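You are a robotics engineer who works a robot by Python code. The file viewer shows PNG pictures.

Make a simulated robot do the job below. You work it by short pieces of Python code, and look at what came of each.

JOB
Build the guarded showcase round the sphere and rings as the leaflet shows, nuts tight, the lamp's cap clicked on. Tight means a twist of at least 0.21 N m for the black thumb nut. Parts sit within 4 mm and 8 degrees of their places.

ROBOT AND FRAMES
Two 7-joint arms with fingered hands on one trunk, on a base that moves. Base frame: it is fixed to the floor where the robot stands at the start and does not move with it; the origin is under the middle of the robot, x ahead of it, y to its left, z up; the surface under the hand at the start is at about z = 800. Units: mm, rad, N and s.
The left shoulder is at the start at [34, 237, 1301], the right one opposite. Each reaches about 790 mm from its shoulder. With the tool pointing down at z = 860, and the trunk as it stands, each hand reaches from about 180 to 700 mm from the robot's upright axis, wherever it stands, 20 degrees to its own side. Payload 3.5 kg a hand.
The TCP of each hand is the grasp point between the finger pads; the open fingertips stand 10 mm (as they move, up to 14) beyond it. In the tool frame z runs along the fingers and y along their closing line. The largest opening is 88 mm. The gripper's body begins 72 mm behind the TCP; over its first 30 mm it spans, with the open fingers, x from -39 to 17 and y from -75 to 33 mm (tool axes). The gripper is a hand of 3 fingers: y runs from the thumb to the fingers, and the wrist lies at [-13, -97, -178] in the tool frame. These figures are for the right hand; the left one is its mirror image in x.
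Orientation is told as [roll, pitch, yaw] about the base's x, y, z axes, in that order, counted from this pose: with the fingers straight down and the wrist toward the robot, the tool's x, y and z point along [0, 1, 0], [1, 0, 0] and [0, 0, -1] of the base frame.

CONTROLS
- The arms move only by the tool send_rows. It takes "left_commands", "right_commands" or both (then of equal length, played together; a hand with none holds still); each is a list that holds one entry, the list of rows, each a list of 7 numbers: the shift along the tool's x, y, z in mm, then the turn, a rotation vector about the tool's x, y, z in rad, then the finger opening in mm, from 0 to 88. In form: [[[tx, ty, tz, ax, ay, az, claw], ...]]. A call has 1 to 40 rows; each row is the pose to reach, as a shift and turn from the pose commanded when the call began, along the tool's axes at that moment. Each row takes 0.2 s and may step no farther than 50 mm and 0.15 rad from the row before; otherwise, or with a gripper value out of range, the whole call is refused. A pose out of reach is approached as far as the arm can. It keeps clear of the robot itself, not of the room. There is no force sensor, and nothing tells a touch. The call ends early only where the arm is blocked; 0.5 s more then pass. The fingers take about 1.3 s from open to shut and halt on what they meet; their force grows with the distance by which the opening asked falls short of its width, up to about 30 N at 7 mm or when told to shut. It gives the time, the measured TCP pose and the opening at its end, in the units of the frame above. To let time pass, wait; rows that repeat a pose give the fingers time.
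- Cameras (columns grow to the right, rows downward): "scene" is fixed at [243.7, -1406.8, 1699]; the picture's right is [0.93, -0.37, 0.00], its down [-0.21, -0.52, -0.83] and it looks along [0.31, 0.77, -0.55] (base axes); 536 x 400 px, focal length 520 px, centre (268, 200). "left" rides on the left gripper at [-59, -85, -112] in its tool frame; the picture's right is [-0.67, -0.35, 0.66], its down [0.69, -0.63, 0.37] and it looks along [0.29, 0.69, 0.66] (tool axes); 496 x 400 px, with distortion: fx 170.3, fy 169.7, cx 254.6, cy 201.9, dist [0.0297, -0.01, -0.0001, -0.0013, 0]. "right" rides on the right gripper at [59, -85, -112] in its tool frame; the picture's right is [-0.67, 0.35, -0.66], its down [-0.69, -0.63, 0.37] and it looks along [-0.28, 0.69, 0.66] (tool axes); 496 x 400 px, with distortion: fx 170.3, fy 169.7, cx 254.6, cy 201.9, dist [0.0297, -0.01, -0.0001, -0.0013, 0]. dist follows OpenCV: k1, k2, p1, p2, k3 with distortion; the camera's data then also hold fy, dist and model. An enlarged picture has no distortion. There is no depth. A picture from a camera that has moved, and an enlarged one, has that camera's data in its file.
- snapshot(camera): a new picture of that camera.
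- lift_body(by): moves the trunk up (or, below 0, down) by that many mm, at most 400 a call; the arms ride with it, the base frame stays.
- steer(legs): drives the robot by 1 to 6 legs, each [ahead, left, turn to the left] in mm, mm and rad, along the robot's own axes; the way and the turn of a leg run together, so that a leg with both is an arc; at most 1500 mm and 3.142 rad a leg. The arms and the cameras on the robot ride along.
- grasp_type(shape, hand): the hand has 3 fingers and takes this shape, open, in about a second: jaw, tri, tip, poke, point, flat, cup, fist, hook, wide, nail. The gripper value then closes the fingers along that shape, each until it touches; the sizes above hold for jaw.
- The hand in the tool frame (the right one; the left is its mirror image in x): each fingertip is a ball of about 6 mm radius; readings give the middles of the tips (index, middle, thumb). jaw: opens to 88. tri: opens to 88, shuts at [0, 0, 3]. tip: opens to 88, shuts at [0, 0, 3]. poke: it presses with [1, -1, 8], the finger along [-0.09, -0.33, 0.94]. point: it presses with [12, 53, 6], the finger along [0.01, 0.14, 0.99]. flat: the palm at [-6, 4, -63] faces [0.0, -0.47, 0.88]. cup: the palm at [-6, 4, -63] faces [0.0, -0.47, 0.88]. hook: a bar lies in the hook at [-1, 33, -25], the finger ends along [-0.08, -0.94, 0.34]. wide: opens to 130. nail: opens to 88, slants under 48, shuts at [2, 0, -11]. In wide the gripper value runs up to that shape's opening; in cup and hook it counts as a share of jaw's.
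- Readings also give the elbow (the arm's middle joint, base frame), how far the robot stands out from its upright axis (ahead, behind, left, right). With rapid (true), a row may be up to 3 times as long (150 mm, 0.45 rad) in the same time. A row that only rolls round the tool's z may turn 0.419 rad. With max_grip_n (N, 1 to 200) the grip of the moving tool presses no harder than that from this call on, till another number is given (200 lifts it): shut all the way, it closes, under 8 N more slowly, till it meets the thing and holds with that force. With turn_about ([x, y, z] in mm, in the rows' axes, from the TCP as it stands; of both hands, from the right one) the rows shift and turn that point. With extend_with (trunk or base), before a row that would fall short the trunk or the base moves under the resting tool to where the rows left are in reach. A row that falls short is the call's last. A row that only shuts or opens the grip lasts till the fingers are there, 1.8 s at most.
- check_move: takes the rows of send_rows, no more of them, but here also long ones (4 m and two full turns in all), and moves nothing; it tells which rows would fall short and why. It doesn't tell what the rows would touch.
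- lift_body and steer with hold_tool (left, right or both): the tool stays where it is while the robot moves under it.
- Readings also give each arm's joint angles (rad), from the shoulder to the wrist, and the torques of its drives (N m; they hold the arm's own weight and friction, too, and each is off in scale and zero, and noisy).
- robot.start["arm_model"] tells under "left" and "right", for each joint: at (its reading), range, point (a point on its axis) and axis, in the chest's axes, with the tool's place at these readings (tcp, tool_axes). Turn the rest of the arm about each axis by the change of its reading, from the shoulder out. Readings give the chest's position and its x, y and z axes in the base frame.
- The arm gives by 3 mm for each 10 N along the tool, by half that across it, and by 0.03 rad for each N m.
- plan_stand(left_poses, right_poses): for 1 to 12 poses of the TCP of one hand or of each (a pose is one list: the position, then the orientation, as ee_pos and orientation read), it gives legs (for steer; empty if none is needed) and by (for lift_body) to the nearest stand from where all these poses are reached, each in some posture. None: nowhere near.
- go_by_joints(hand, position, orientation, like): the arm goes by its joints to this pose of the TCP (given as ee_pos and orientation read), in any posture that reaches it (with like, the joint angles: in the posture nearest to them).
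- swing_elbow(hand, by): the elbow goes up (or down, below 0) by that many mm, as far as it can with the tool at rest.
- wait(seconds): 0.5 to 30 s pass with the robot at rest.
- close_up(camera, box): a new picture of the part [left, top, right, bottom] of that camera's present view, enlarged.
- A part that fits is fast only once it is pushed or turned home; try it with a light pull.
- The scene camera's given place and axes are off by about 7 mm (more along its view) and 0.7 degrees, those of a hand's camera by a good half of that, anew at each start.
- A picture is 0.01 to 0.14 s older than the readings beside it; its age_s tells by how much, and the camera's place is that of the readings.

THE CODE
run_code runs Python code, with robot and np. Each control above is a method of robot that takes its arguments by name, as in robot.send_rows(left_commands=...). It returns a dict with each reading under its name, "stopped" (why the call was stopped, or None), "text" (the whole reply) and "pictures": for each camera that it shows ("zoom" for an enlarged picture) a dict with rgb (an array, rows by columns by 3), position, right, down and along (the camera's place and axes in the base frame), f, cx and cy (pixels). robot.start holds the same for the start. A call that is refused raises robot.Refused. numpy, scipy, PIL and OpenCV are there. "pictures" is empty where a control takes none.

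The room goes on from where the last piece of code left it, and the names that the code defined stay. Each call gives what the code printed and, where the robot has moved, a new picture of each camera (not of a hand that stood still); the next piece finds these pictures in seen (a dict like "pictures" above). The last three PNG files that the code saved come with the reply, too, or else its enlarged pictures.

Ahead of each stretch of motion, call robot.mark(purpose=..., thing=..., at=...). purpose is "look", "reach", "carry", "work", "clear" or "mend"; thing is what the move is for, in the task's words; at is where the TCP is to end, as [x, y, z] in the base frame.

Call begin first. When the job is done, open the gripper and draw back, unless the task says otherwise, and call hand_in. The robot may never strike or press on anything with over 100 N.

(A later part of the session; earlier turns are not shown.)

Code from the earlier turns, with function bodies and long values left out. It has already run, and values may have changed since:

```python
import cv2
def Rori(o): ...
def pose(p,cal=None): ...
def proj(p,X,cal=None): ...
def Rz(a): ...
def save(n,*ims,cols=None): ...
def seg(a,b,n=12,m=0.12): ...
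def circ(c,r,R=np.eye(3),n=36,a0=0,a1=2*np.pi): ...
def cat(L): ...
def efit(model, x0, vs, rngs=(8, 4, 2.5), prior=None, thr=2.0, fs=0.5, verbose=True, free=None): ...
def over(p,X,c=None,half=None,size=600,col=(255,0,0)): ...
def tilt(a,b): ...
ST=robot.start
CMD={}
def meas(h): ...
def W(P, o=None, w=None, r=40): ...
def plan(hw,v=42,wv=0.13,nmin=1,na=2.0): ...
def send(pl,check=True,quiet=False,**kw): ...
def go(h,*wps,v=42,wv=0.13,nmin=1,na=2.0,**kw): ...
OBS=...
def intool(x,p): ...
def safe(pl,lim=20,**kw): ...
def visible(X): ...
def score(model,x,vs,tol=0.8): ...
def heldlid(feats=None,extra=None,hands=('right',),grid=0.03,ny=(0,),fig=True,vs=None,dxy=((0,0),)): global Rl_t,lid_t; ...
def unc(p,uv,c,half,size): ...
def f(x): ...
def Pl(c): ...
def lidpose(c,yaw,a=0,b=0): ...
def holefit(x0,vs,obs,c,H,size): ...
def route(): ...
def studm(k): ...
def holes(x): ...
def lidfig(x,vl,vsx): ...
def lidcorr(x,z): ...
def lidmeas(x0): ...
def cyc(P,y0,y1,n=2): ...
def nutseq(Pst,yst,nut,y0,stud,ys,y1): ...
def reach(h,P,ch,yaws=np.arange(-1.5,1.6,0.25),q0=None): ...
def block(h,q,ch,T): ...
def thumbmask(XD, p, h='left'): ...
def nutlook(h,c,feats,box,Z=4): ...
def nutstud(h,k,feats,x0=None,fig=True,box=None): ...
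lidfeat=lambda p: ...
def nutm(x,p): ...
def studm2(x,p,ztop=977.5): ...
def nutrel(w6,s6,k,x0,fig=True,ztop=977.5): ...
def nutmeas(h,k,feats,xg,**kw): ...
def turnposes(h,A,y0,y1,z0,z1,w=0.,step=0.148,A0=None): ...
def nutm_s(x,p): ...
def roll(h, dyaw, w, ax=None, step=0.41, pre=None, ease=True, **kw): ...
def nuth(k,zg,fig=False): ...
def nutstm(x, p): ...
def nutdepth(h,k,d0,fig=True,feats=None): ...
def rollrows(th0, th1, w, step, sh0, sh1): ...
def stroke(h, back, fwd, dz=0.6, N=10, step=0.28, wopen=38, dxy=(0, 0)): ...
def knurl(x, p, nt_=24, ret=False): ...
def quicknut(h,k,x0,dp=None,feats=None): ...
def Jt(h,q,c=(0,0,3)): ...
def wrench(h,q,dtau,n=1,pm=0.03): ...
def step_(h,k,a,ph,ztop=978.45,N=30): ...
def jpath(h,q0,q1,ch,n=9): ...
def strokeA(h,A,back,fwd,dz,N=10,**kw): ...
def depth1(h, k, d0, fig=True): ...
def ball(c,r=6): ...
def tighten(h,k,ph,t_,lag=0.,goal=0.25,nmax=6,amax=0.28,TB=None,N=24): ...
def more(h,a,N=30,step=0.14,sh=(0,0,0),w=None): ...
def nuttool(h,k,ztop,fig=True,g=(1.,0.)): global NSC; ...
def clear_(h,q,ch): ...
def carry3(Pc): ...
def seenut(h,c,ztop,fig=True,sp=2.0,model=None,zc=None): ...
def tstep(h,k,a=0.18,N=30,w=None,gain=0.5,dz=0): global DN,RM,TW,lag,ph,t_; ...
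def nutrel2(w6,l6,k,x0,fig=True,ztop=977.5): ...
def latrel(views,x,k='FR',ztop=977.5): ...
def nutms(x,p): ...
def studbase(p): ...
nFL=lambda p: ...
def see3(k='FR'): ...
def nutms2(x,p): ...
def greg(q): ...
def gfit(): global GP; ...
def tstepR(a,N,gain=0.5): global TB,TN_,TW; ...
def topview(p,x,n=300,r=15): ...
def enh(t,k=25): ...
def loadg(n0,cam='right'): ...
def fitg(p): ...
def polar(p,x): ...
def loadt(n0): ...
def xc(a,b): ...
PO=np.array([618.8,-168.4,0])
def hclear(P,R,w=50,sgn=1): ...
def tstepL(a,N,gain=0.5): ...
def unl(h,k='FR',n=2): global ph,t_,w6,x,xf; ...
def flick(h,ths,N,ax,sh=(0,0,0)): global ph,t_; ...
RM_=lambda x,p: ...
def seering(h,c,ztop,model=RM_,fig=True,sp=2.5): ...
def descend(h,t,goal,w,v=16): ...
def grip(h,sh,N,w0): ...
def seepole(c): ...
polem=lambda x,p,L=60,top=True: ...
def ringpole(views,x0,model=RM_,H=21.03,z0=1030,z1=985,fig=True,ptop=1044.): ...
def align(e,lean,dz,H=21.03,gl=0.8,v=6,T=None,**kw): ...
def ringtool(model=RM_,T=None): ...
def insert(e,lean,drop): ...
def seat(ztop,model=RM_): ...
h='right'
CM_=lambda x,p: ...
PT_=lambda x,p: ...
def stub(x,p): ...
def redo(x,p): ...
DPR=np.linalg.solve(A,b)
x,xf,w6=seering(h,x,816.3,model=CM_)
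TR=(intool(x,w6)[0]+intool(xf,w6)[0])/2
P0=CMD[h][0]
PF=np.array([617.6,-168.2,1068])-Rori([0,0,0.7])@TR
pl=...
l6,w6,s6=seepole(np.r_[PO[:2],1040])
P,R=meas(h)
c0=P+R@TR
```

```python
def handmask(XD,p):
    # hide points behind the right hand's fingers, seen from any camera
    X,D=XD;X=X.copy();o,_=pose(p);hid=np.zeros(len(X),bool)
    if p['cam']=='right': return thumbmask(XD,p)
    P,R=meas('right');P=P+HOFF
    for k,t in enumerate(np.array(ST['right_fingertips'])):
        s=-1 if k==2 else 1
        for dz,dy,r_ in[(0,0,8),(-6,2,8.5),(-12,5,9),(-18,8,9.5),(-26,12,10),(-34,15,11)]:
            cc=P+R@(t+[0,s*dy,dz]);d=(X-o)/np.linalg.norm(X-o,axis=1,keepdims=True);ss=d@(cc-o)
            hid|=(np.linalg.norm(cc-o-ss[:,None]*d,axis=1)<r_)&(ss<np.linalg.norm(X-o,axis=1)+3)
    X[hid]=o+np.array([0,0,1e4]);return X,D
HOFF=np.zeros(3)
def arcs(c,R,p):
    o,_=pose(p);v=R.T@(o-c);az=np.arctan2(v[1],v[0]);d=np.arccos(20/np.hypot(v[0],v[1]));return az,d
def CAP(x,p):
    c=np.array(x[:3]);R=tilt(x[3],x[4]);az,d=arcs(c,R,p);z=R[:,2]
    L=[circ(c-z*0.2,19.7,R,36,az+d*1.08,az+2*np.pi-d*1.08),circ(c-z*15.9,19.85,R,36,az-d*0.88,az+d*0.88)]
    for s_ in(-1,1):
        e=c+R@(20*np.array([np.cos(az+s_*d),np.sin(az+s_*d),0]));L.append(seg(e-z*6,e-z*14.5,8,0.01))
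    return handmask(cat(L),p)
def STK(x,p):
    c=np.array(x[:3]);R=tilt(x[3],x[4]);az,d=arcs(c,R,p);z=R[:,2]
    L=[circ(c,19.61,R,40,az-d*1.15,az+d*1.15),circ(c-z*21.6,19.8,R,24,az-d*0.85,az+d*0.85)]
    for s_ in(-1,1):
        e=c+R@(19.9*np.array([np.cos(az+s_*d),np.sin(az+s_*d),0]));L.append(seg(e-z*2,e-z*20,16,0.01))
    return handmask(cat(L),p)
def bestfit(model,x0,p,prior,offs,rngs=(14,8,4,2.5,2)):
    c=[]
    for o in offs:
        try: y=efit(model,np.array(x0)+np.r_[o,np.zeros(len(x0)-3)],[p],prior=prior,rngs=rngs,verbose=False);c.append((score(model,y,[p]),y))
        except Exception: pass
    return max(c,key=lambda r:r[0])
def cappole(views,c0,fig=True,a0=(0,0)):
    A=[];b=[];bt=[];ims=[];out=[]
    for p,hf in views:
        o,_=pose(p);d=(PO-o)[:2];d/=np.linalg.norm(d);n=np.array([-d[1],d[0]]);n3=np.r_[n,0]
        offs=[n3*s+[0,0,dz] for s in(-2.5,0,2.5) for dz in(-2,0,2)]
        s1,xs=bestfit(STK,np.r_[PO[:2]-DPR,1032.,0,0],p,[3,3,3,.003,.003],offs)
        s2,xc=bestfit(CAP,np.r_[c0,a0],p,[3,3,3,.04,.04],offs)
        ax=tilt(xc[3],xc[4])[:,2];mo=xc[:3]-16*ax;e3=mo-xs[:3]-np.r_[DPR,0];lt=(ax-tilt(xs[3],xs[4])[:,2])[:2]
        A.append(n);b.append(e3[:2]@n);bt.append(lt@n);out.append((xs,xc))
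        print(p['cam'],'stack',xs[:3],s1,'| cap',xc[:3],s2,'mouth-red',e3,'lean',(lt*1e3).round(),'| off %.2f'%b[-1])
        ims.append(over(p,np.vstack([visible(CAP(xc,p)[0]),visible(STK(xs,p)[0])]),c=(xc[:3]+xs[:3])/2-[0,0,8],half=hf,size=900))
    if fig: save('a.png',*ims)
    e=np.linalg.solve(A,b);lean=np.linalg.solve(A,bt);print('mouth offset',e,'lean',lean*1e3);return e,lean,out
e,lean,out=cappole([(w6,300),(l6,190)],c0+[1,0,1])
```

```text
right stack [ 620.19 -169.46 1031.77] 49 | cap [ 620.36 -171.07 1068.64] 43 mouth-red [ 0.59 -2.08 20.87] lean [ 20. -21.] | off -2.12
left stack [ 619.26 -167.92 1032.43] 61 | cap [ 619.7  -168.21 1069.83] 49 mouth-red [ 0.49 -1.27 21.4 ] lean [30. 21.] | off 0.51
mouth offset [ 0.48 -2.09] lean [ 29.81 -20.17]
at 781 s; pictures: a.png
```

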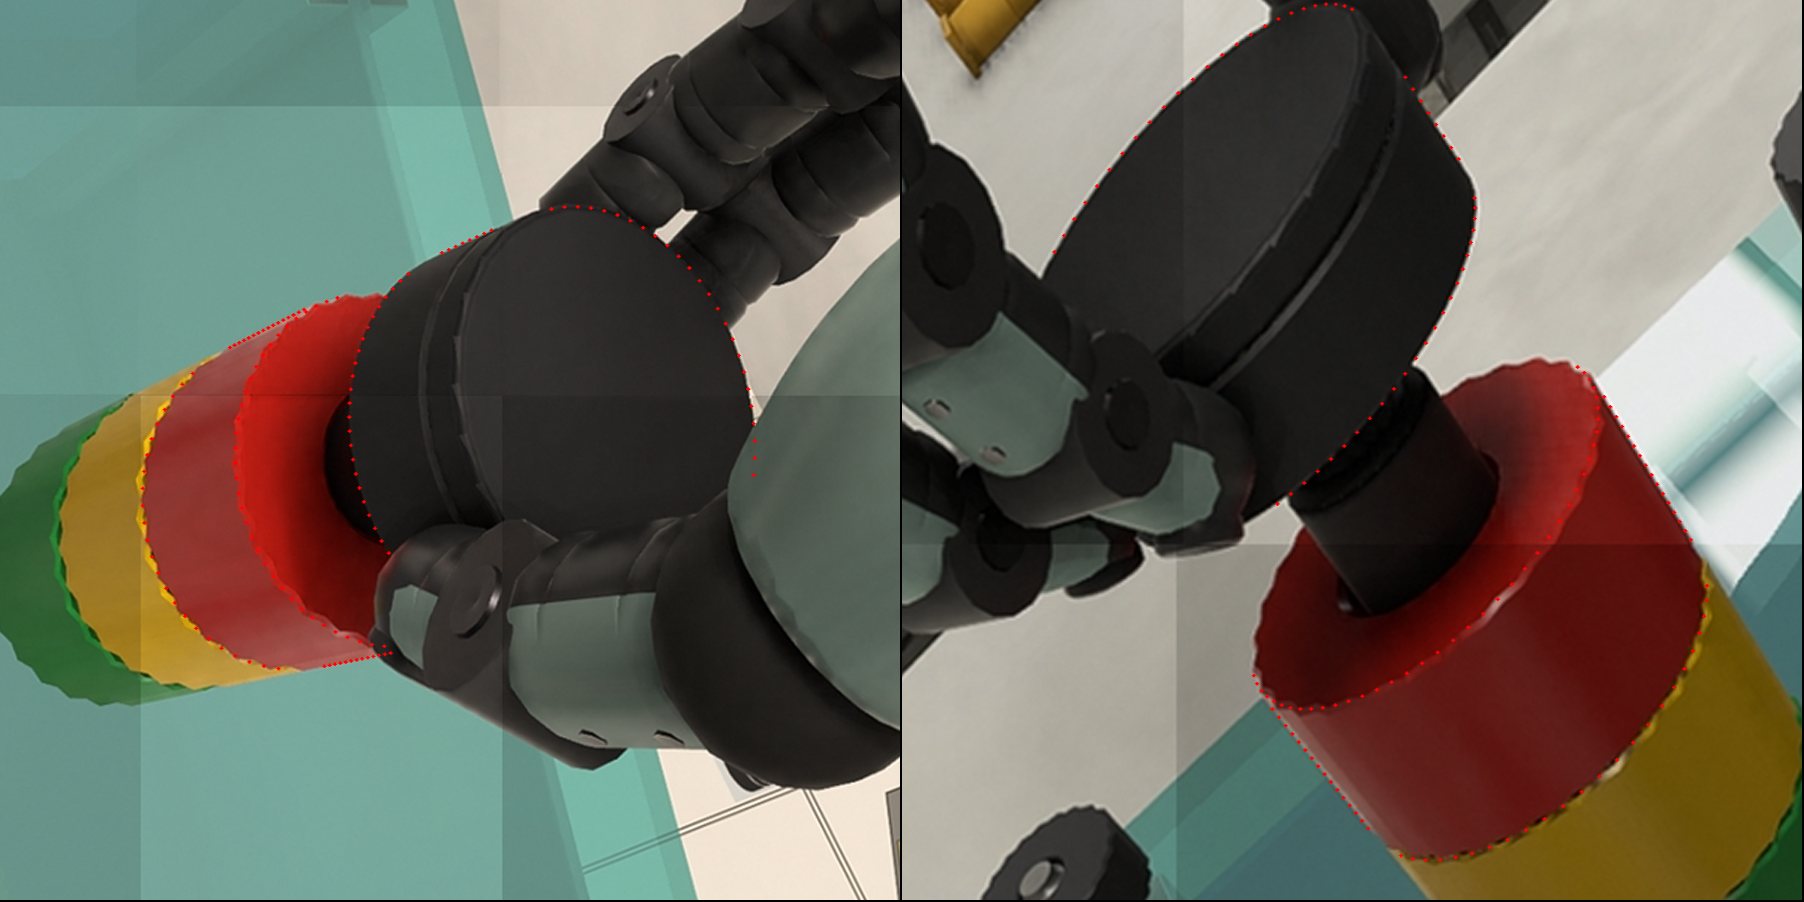

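```python
TR=intool(out[0][1],w6)[0];print(TR)
Pn,Rn=align(np.array([0.5,-1.7]),np.array([0.026,-0.010]),-7.3,H=16,gl=0.85); go(h,W(Pn,Rn,0),v=6,nmin=2,max_grip_n=10)
l6,w6,s6=seepole(np.r_[PO[:2],1038]); P,R=meas(h)
e,lean,out=cappole([(w6,300),(l6,190)],P+R@TR)
```

```text
[-3.71 -0.85 -4.84]
3 rows
t 781.7 stopped None base [238.7, -402.0, 0.011] chest [241.5, -397.2, 1195.0]
right [618.0, -166.6, 1057.8] [-0.019, -0.005, 0.696] w 31.9 | meas-cmd [ 1.78 -2.63  0.66] [-2.8   6.04 -4.1 ] 
   elbow [580.2, -524.1, 1226.5] q [1.782, 0.082, -1.225, 1.522, 1.482, -1.59, 1.635] 
   tau [12.19, 4.24, 6.12, -0.03, -0.38, -0.02, -0.03] tips [[5.1, 21.5, 2.5], [-9.9, 22.3, 2.8], [-0.6, -23.7, 2.8]]
regp left [-0.24 -1.01 -1.51 -1.02  1.15  5.71] inliers 279
right stack [ 619.54 -169.82 1032.46] 47 | cap [ 618.13 -168.7  1061.83] 39 mouth-red [-0.85  0.31 13.37] lean [-7. -3.] | off 0.35
left stack [ 619.31 -168.41 1032.08] 72 | cap [ 618.74 -164.51 1062.69] 55 mouth-red [-0.27  2.87 14.61] lean [11. 29.] | off -0.30
mouth offset [-0.29  0.33] lean [10.27 -1.9 ]
at 782 s; pictures: scene, right, a.png
```

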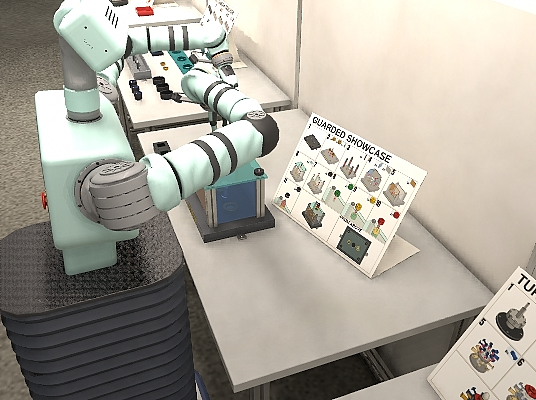

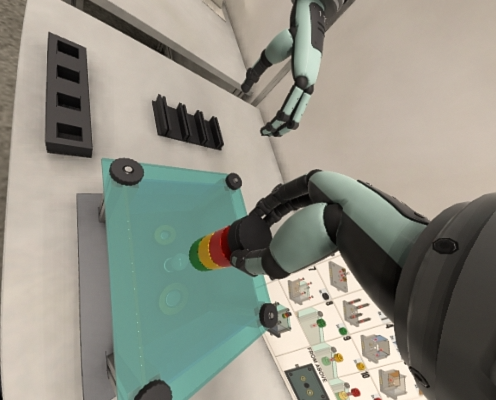

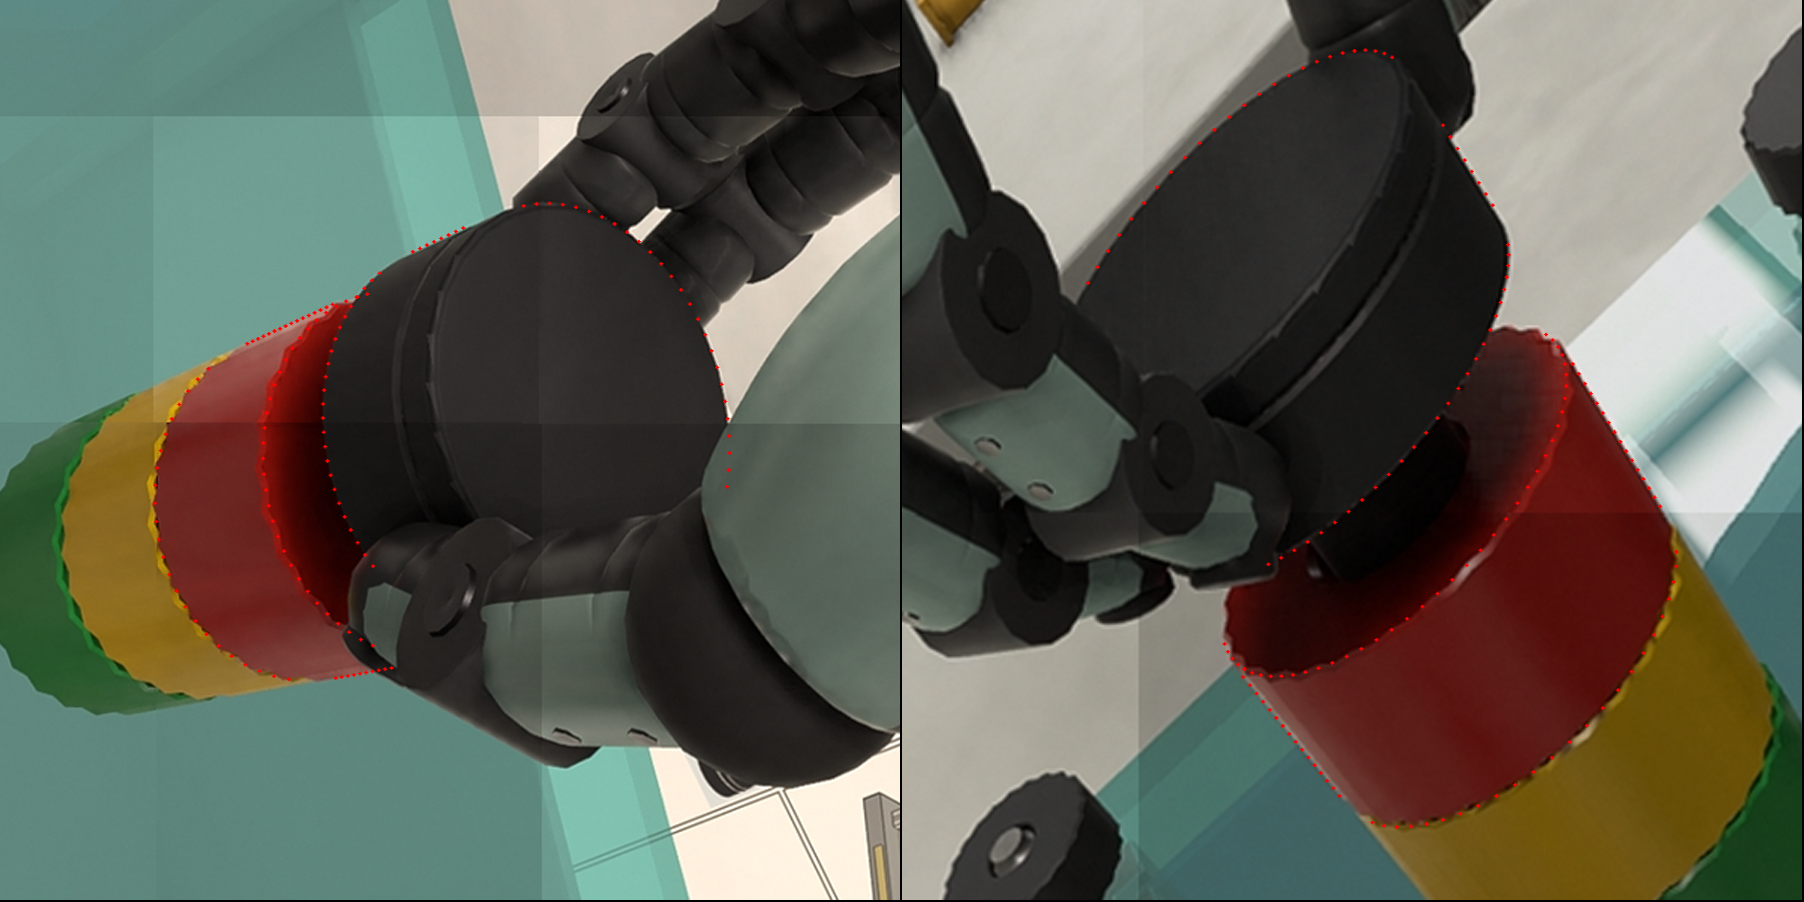

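```python
TCAP0=np.array(ST['right_joint torques']);QCAP0=np.array(ST['right_joint angles'])
def FF(h='right'):
    q=np.array(ST[h+'_joint angles']);return wrench(h,q,np.array(ST[h+'_joint torques'])-greg(q)@GP)[0]
print('free',FF())
P0,R0,_=CMD[h]
send({h:[(P0+[0.1,0,-2],R0,0.),(P0+[0.1,0,-5.5],R0,0.),(P0+[0.1,0,-10],R0,0.)]},max_grip_n=12)
print(FF())
l6,w6,s6=seepole(np.r_[PO[:2],1036]); P,R=meas(h)
e,lean,out=cappole([(w6,300),(l6,190)],P+R@TR);print(intool(out[0][1],w6))
```

```text
free [ 0.18  1.35  0.15 -0.   -0.   -0.07]
3 rows
t 782.6 stopped None base [238.7, -402.0, 0.011] chest [241.5, -397.5, 1195.0]
right [618.3, -166.6, 1046.0] [-0.02, -0.005, 0.696] w 32.2 | meas-cmd [ 1.98 -2.63 -1.14] [-3.56  5.4  -4.11] 
   elbow [583.8, -523.9, 1220.2] q [1.763, 0.075, -1.241, 1.522, 1.457, -1.576, 1.634] 
   tau [12.22, 3.81, 6.26, -0.23, -0.46, 0.04, -0.01] tips [[5.1, 19.5, 3.4], [-8.6, 20.9, 2.9], [0.3, -24.0, 2.0]]
[ 0.6   2.25  0.39 -0.   -0.   -0.07]
regp left [-0.01 -1.04 -1.51 -0.94  1.51  5.27] inliers 267
right stack [ 620.34 -169.37 1034.03] 36 | cap [ 618.23 -169.23 1053.33] 29 mouth-red [-0.41 -0.7   3.35] lean [-79.  -1.] | off -0.68
left stack [ 619.34 -168.48 1031.93] 63 | cap [ 619.59 -155.77 1056.63] 40 mouth-red [ 1.48 10.65  8.77] lean [-49.  98.] | off 1.37
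mouth offset [ 1.36 -0.62] lean [-50.13   0.46]
(array([-2.12, -1.7 , -7.3 ]), array([ 0.03, -0.05, -1.  ]))
at 783 s; pictures: scene, right, a.png
```

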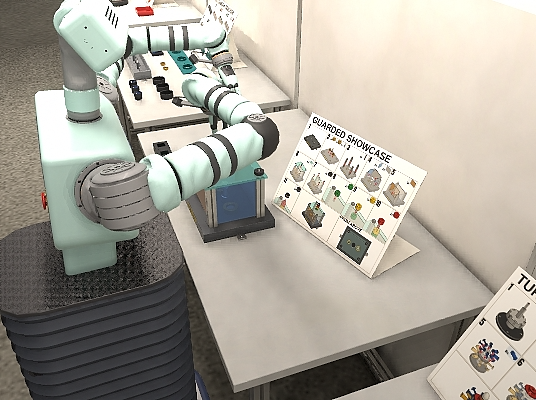

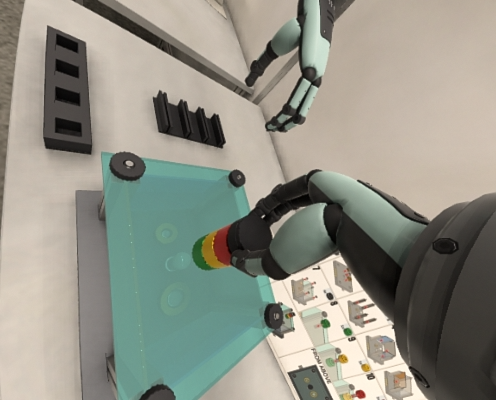

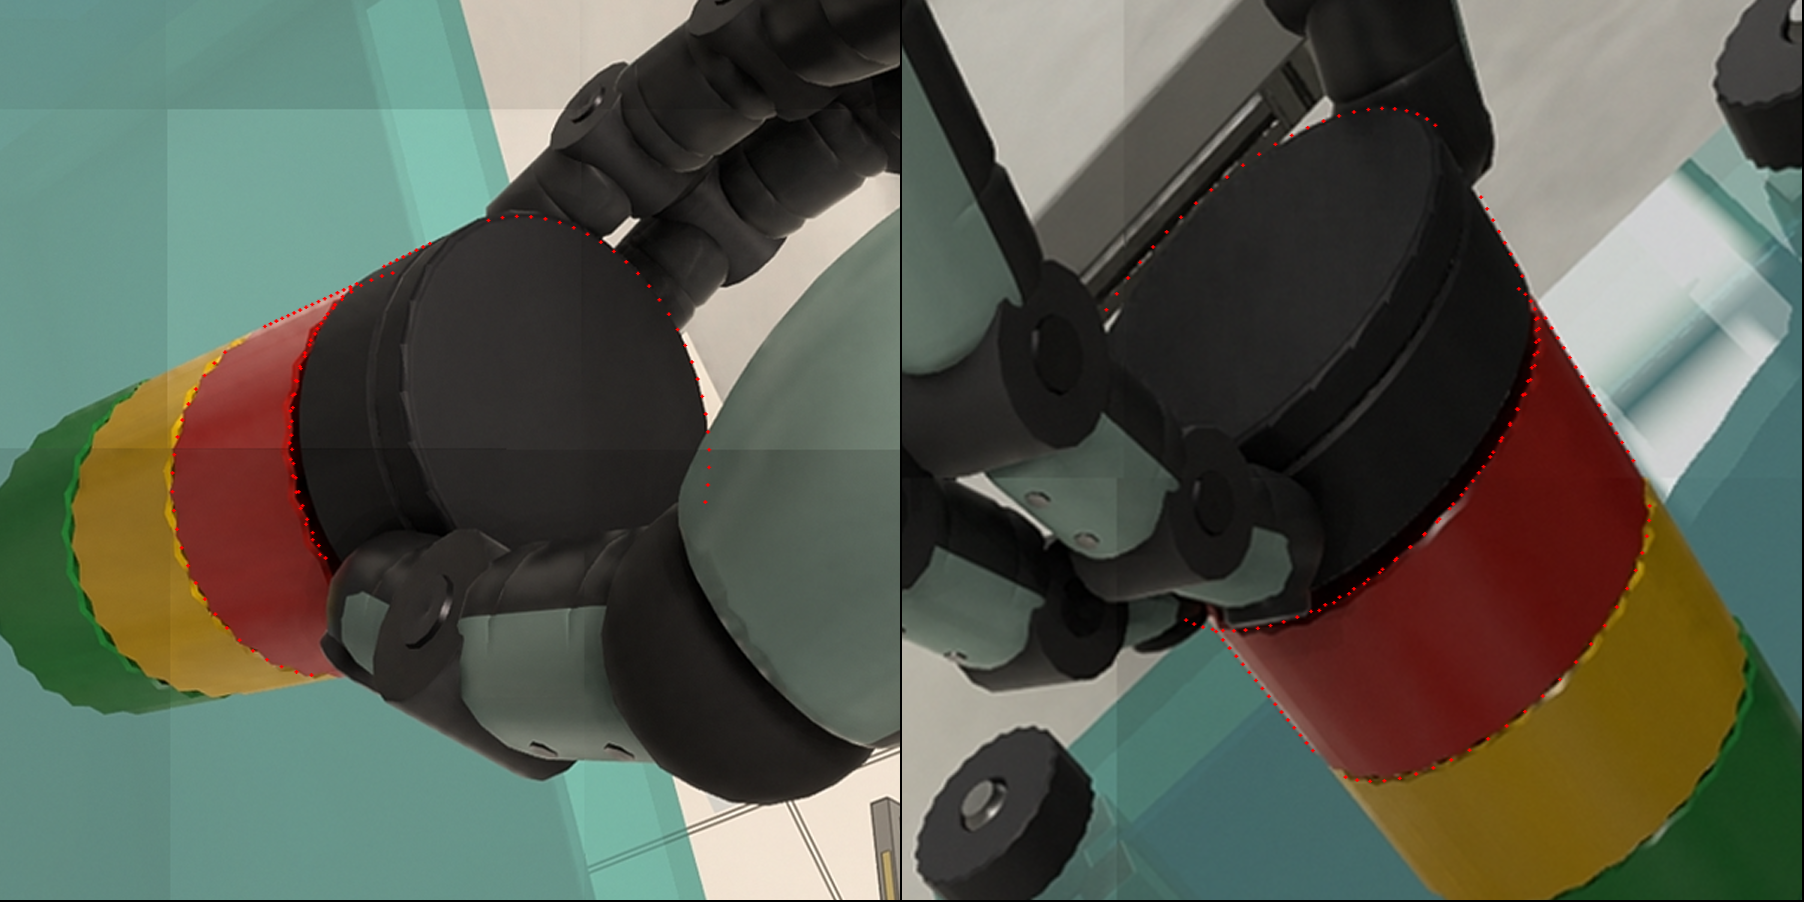

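```python
P0,R0,_=CMD[h]
robot.mark(purpose="work",thing="lamp's cap",at=[float(v) for v in P0-[0,0,7]])
send({h:[(P0+[0,0,-2],R0,0.),(P0+[0,0,-4.5],R0,0.),(P0+[0,0,-7],R0,0.)]},max_grip_n=18)
print(FF())
def CAP2(x,p):
    c=np.array(x[:3]);R=tilt(x[3],x[4]);az,d=arcs(c,R,p);z=R[:,2]
    L=[circ(c-z*0.2,19.7,R,48,az+d*1.08,az+2*np.pi-d*1.08)]
    for s_ in(-1,1):
        e=c+R@(20*np.array([np.cos(az+s_*d),np.sin(az+s_*d),0]));L.append(seg(e-z*6,e-z*14.5,8,0.01))
    return handmask(cat(L),p)
def gamma(p,g=0.5):
    q=dict(p);q['rgb']=(255*(p['rgb']/255.)**g).astype(np.uint8);return q
l6,w6,s6=seepole(np.r_[PO[:2],1036]); P,R=meas(h)
print(l6.keys())
c=np.r_[PO[:2],1036]
save('a.png',over(gamma(w6),np.zeros((0,3))+c,c=c,half=260,size=900),over(gamma(l6),np.zeros((0,3))+c,c=c,half=160,size=900))
```

```text
3 rows
t 783.5 stopped None base [238.7, -402.0, 0.011] chest [240.7, -399.3, 1193.2]
right [618.9, -164.0, 1043.9] [-0.017, -0.011, 0.698] w 30.5 | meas-cmd [ 2.58 -0.03  3.76] [ 2.59  2.73 -2.08] 
   elbow [582.1, -519.6, 1220.9] q [1.758, 0.075, -1.244, 1.525, 1.445, -1.571, 1.635] 
   tau [9.04, 2.89, 2.71, 0.39, 0.61, -0.31, -0.07] tips [[5.1, 19.5, 3.4], [-9.8, 21.1, 3.1], [0.1, -22.9, 2.2]]
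[-0.97 -1.32  8.51 -0.   -0.    0.04]
regp left [-0.46 -1.03 -1.52 -0.98  0.81  5.68] inliers 285
dict_keys(['rgb', 'f', 'cx', 'cy', 'position', 'right', 'down', 'along', 'cam', 'tcp', 't', 'dp'])
at 783 s; pictures: scene, a.png
```

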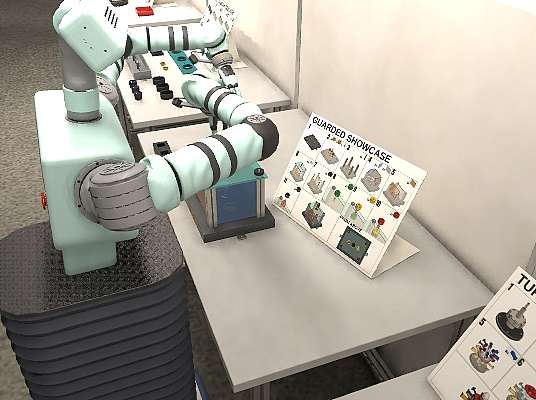

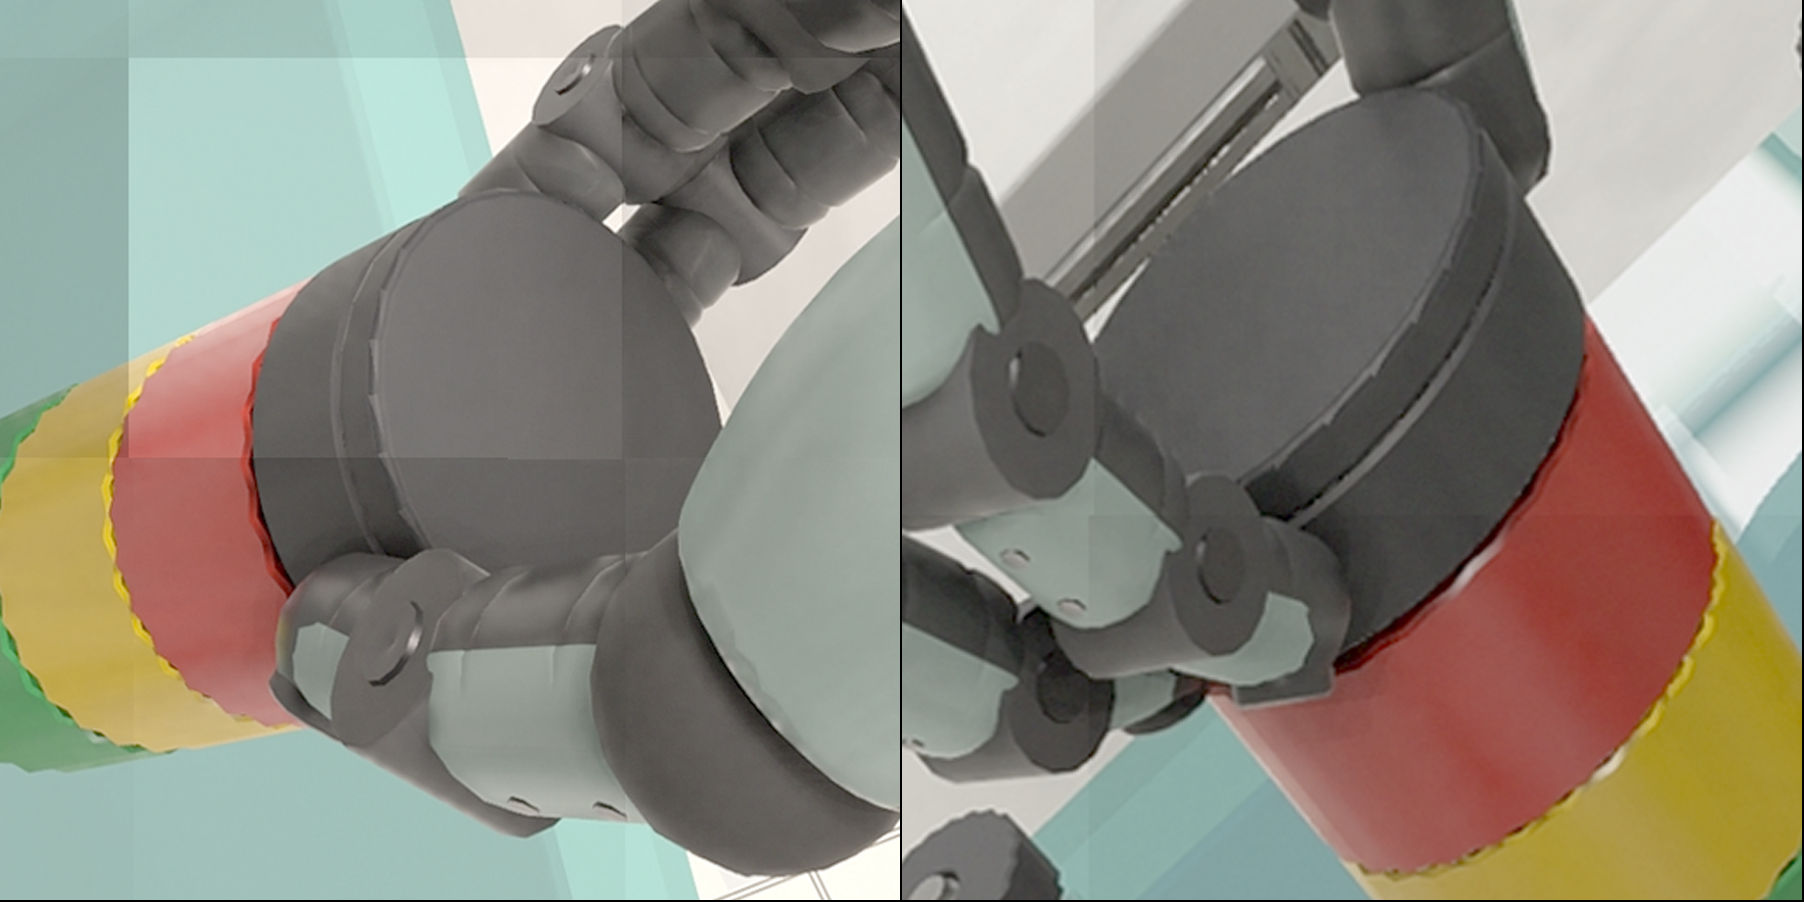

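```python
Lpre=l6;Wpre=w6
P0,R0,_=CMD[h]
send({h:[(P0+[0,0,-2.5],R0,0.),(P0+[0,0,-5],R0,0.),(P0+[0,0,-7],R0,0.)]},max_grip_n=20)
print(FF())
l6,w6,s6=seepole(np.r_[PO[:2],1036]); P,R=meas(h)
save('a.png',over(gamma(w6),np.zeros((0,3))+c,c=c,half=260,size=900),over(gamma(l6),np.zeros((0,3))+c,c=c,half=160,size=900))
```

```text
3 rows
t 784.4 stopped None base [238.7, -402.0, 0.011] chest [239.9, -397.3, 1193.9]
right [617.1, -164.9, 1041.0] [-0.018, -0.011, 0.696] w 30.4 | meas-cmd [ 0.78 -0.93  7.86] [ 1.82  2.09 -4.09] 
   elbow [581.7, -522.7, 1213.9] q [1.747, 0.073, -1.251, 1.522, 1.433, -1.562, 1.634] 
   tau [4.98, 2.72, -0.96, 0.42, 1.31, -0.4, -0.14] tips [[4.0, 20.3, 2.5], [-9.2, 20.6, 1.6], [0.1, -22.9, 2.2]]
[-1.28 -0.8  18.7  -0.    0.    0.05]
regp left [-1.09  0.   -0.32  0.39  0.72  3.89] inliers 281
at 784 s; pictures: scene, right, a.png
```

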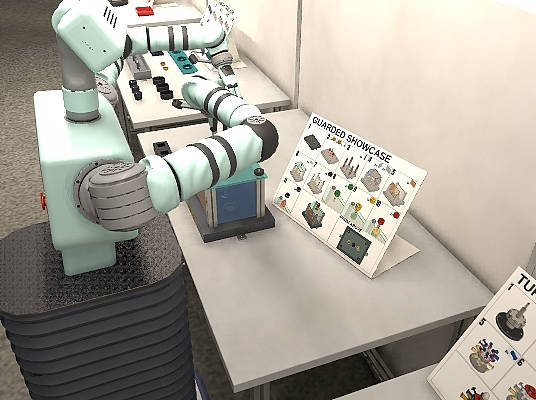

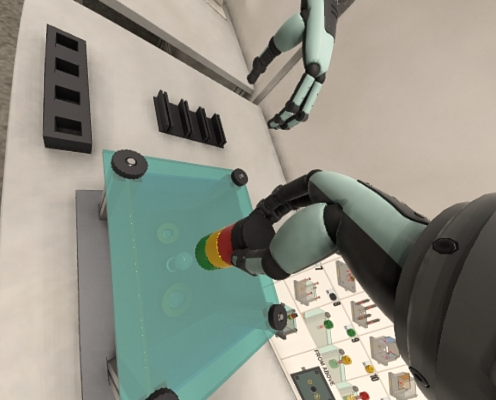

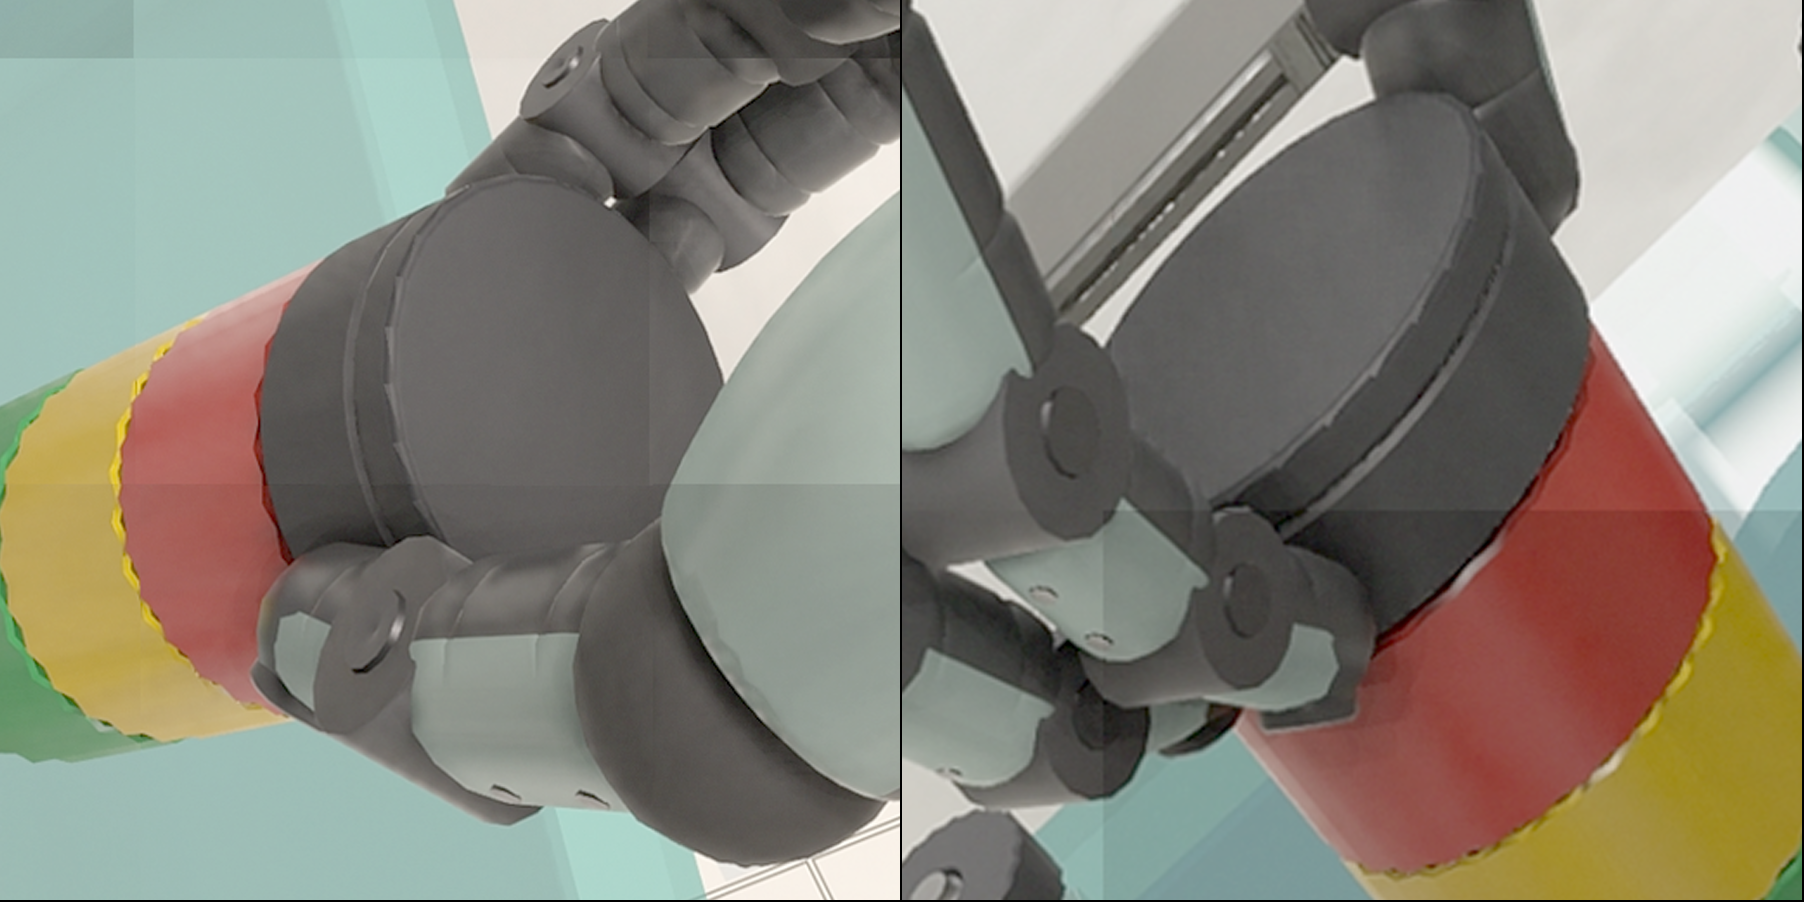

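```python
Lpress=l6
P0,R0,_=CMD[h]
robot.mark(purpose="work",thing="lamp's cap",at=[float(v) for v in P0+[0,0,14]])
send({h:[(P0+[0,0,4.5],R0,0.),(P0+[0,0,9],R0,0.),(P0+[0,0,12],R0,0.),(P0+[0,0,14],R0,0.)]},max_grip_n=16)
print(FF(),CMD[h][0])
l6,w6,s6=seepole(np.r_[PO[:2],1036]); P,R=meas(h)
save('a.png',over(gamma(w6),np.zeros((0,3))+c,c=c,half=260,size=900),over(gamma(l6),np.zeros((0,3))+c,c=c,half=160,size=900))
```

```text
4 rows
t 785.5 stopped None base [238.7, -402.0, 0.011] chest [240.5, -397.2, 1194.1]
right [618.8, -165.3, 1047.9] [-0.021, -0.006, 0.699] w 29.7 | meas-cmd [ 2.48 -1.33  0.76] [-3.69  3.98 -1.12] 
   elbow [581.1, -523.3, 1219.1] q [1.765, 0.079, -1.237, 1.522, 1.459, -1.576, 1.632] 
   tau [12.27, 4.86, 6.17, -0.63, -0.47, -0.26, -0.07] tips [[5.7, 20.8, 2.4], [-8.8, 21.4, 2.4], [0.7, -24.3, 2.1]]
[-1.17  1.23 -0.15  0.    0.   -0.06] [ 616.32 -163.97 1047.14]
regp left [-1.44 -0.06 -0.33  0.51 -0.1   4.3 ] inliers 289
at 786 s; pictures: scene, right, a.png
```

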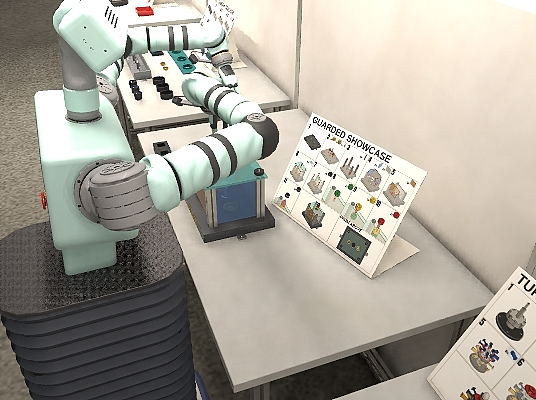

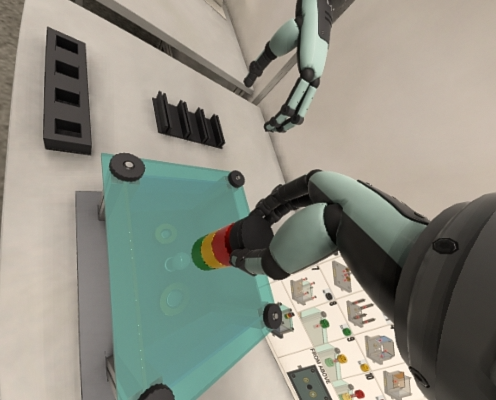

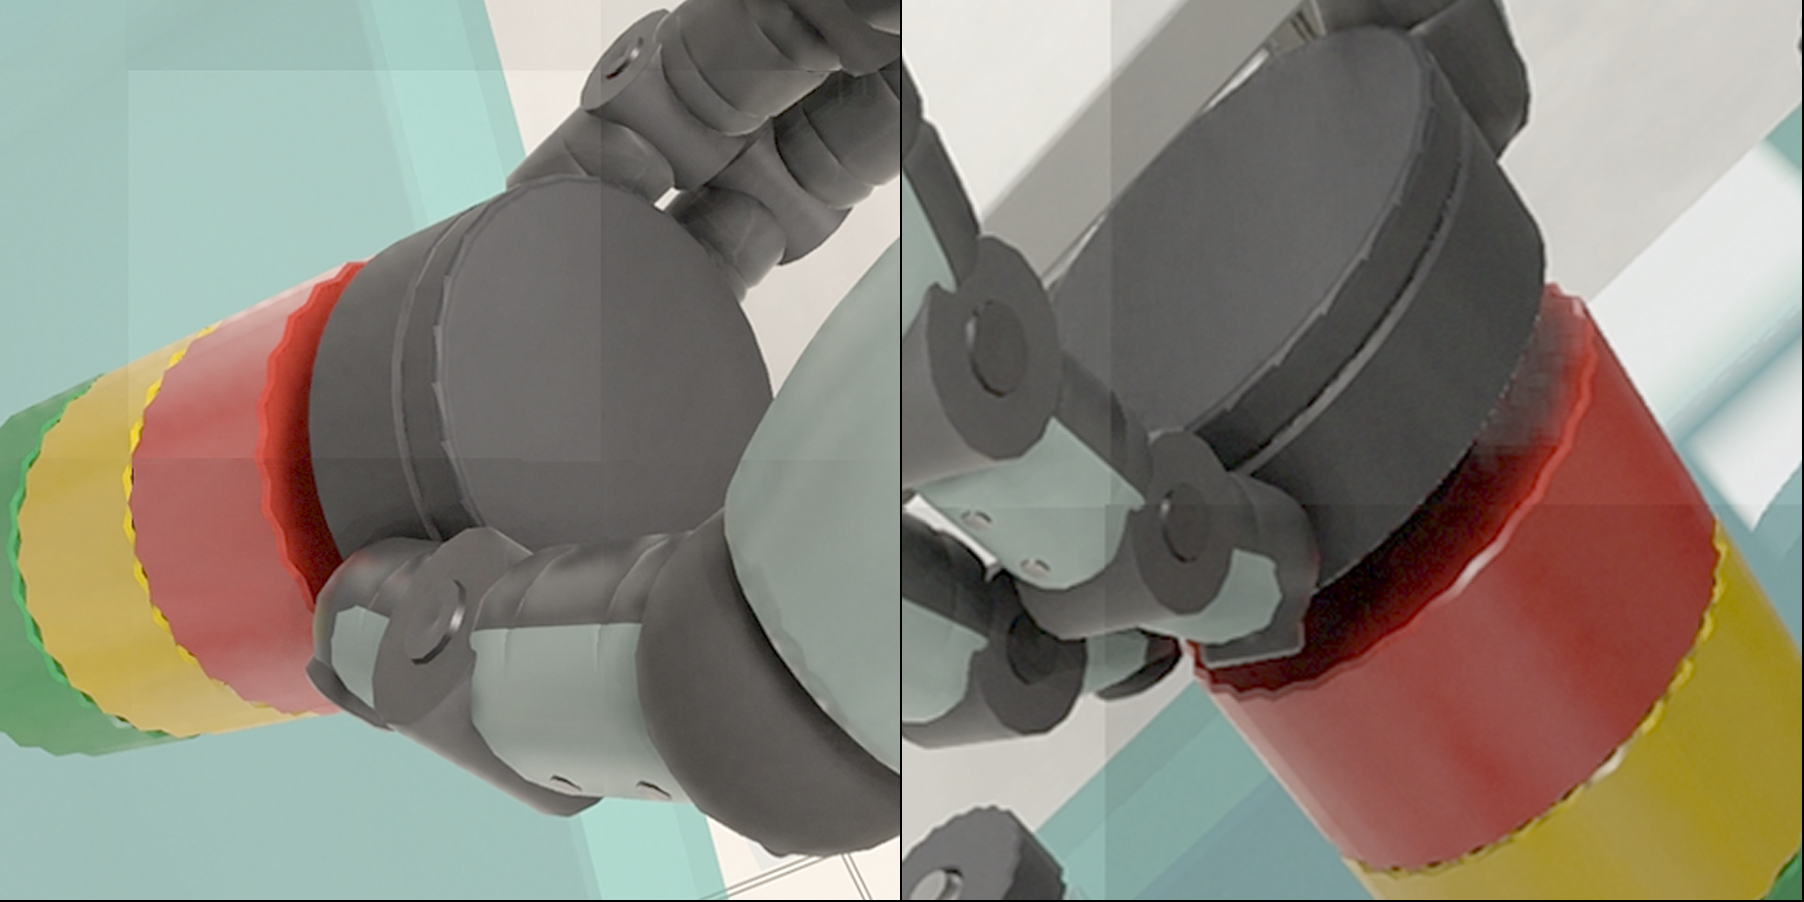

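```python
def STK2(x,p):
    c=np.array(x[:3]);R=np.eye(3);az,d=arcs(c,R,p);z=R[:,2]
    L=[circ(c-z*21.6,19.8,R,30,az-d*0.85,az+d*0.85),circ(c-z*43.6,19.8,R,30,az-d*0.85,az+d*0.85),circ(c-z*65.6,19.8,R,30,az-d*0.85,az+d*0.85)]
    for s_ in(-1,1):
        e=c+R@(19.9*np.array([np.cos(az+s_*d),np.sin(az+s_*d),0]))
        for k in range(3): L.append(seg(e-z*(3+22*k),e-z*(19+22*k),10,0.01))
    return cat(L)
def rect(p,c,W_=60,H_=70,s=12,az=None):
    # resample the picture on a vertical plane through the stack's axis
    o,_=pose(p);d=(c-o)[:2];d/=np.linalg.norm(d);n=np.r_[d[1],-d[0],0]
    u,v=np.meshgrid((np.arange(W_*s)-W_*s/2)/s,-(np.arange(H_*s)-H_*s/2)/s)
    X=c+u[...,None]*n+v[...,None]*np.array([0,0,1.]);q=proj(p,X.reshape(-1,3)).reshape(*u.shape,2).astype(np.float32)
    return cv2.remap(p['rgb'],q[...,0],q[...,1],cv2.INTER_CUBIC)
import cv2
ims=[]
for p in (Lpre,Lpress,l6):
    im=rect(gamma(p),np.r_[PO[:2],1025.],W_=50,H_=76);ims.append(im)
from PIL import Image
Image.fromarray(np.hstack(ims)).save('a.png')
for im in ims:
    col=im[:,300:360].astype(float).mean(1);g=np.abs(np.diff(col,axis=0)).sum(1)
    from scipy.signal import find_peaks
    pk,_=find_peaks(g,height=6,distance=4);print([(round(1025+38-k/12,2),int(g[k])) for k in pk])
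```

```text
[(np.float64(1062.92), 86), (np.float64(1062.58), 14), (np.float64(1061.58), 37), (np.float64(1061.17), 37), (np.float64(1060.83), 109), (np.float64(1060.5), 57), (np.float64(1060.17), 9), (np.float64(1059.5), 7), (np.float64(1059.17), 22), (np.float64(1040.5), 9), (np.float64(1040.08), 19), (np.float64(1039.5), 30), (np.float64(1035.42), 20), (np.float64(1034.92), 35), (np.float64(1033.83), 35), (np.float64(1033.42), 7), (np.float64(1021.83), 34), (np.float64(1021.25), 70), (np.float64(1020.17), 34), (np.float64(997.58), 10), (np.float64(997.08), 44), (np.float64(996.0), 20)]
[(np.float64(1062.67), 16), (np.float64(1061.67), 39), (np.float64(1060.92), 59), (np.float64(1060.5), 14), (np.float64(1059.58), 27), (np.float64(1059.25), 109), (np.float64(1058.83), 10), (np.float64(1058.25), 102), (np.float64(1057.83), 14), (np.float64(1040.42), 9), (np.float64(1040.0), 19), (np.float64(1039.42), 30), (np.float64(1035.25), 22), (np.float64(1034.75), 49), (np.float64(1033.75), 35), (np.float64(1033.33), 6), (np.float64(1021.58), 43), (np.float64(1021.17), 73), (np.float64(1020.08), 29), (np.float64(997.58), 7), (np.float64(997.08), 37), (np.float64(996.0), 18)]
[(np.float64(1047.08), 6), (np.float64(1046.67), 16), (np.float64(1046.08), 29), (np.float64(1042.0), 21), (np.float64(1041.5), 41), (np.float64(1040.5), 34), (np.float64(1040.08), 6), (np.float64(1028.25), 35), (np.float64(1022.58), 6), (np.float64(1021.5), 10), (np.float64(1021.08), 59), (np.float64(1020.0), 41), (np.float64(997.5), 8), (np.float64(997.0), 42), (np.float64(995.92), 18)]
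at 786 s; pictures: a.png
```

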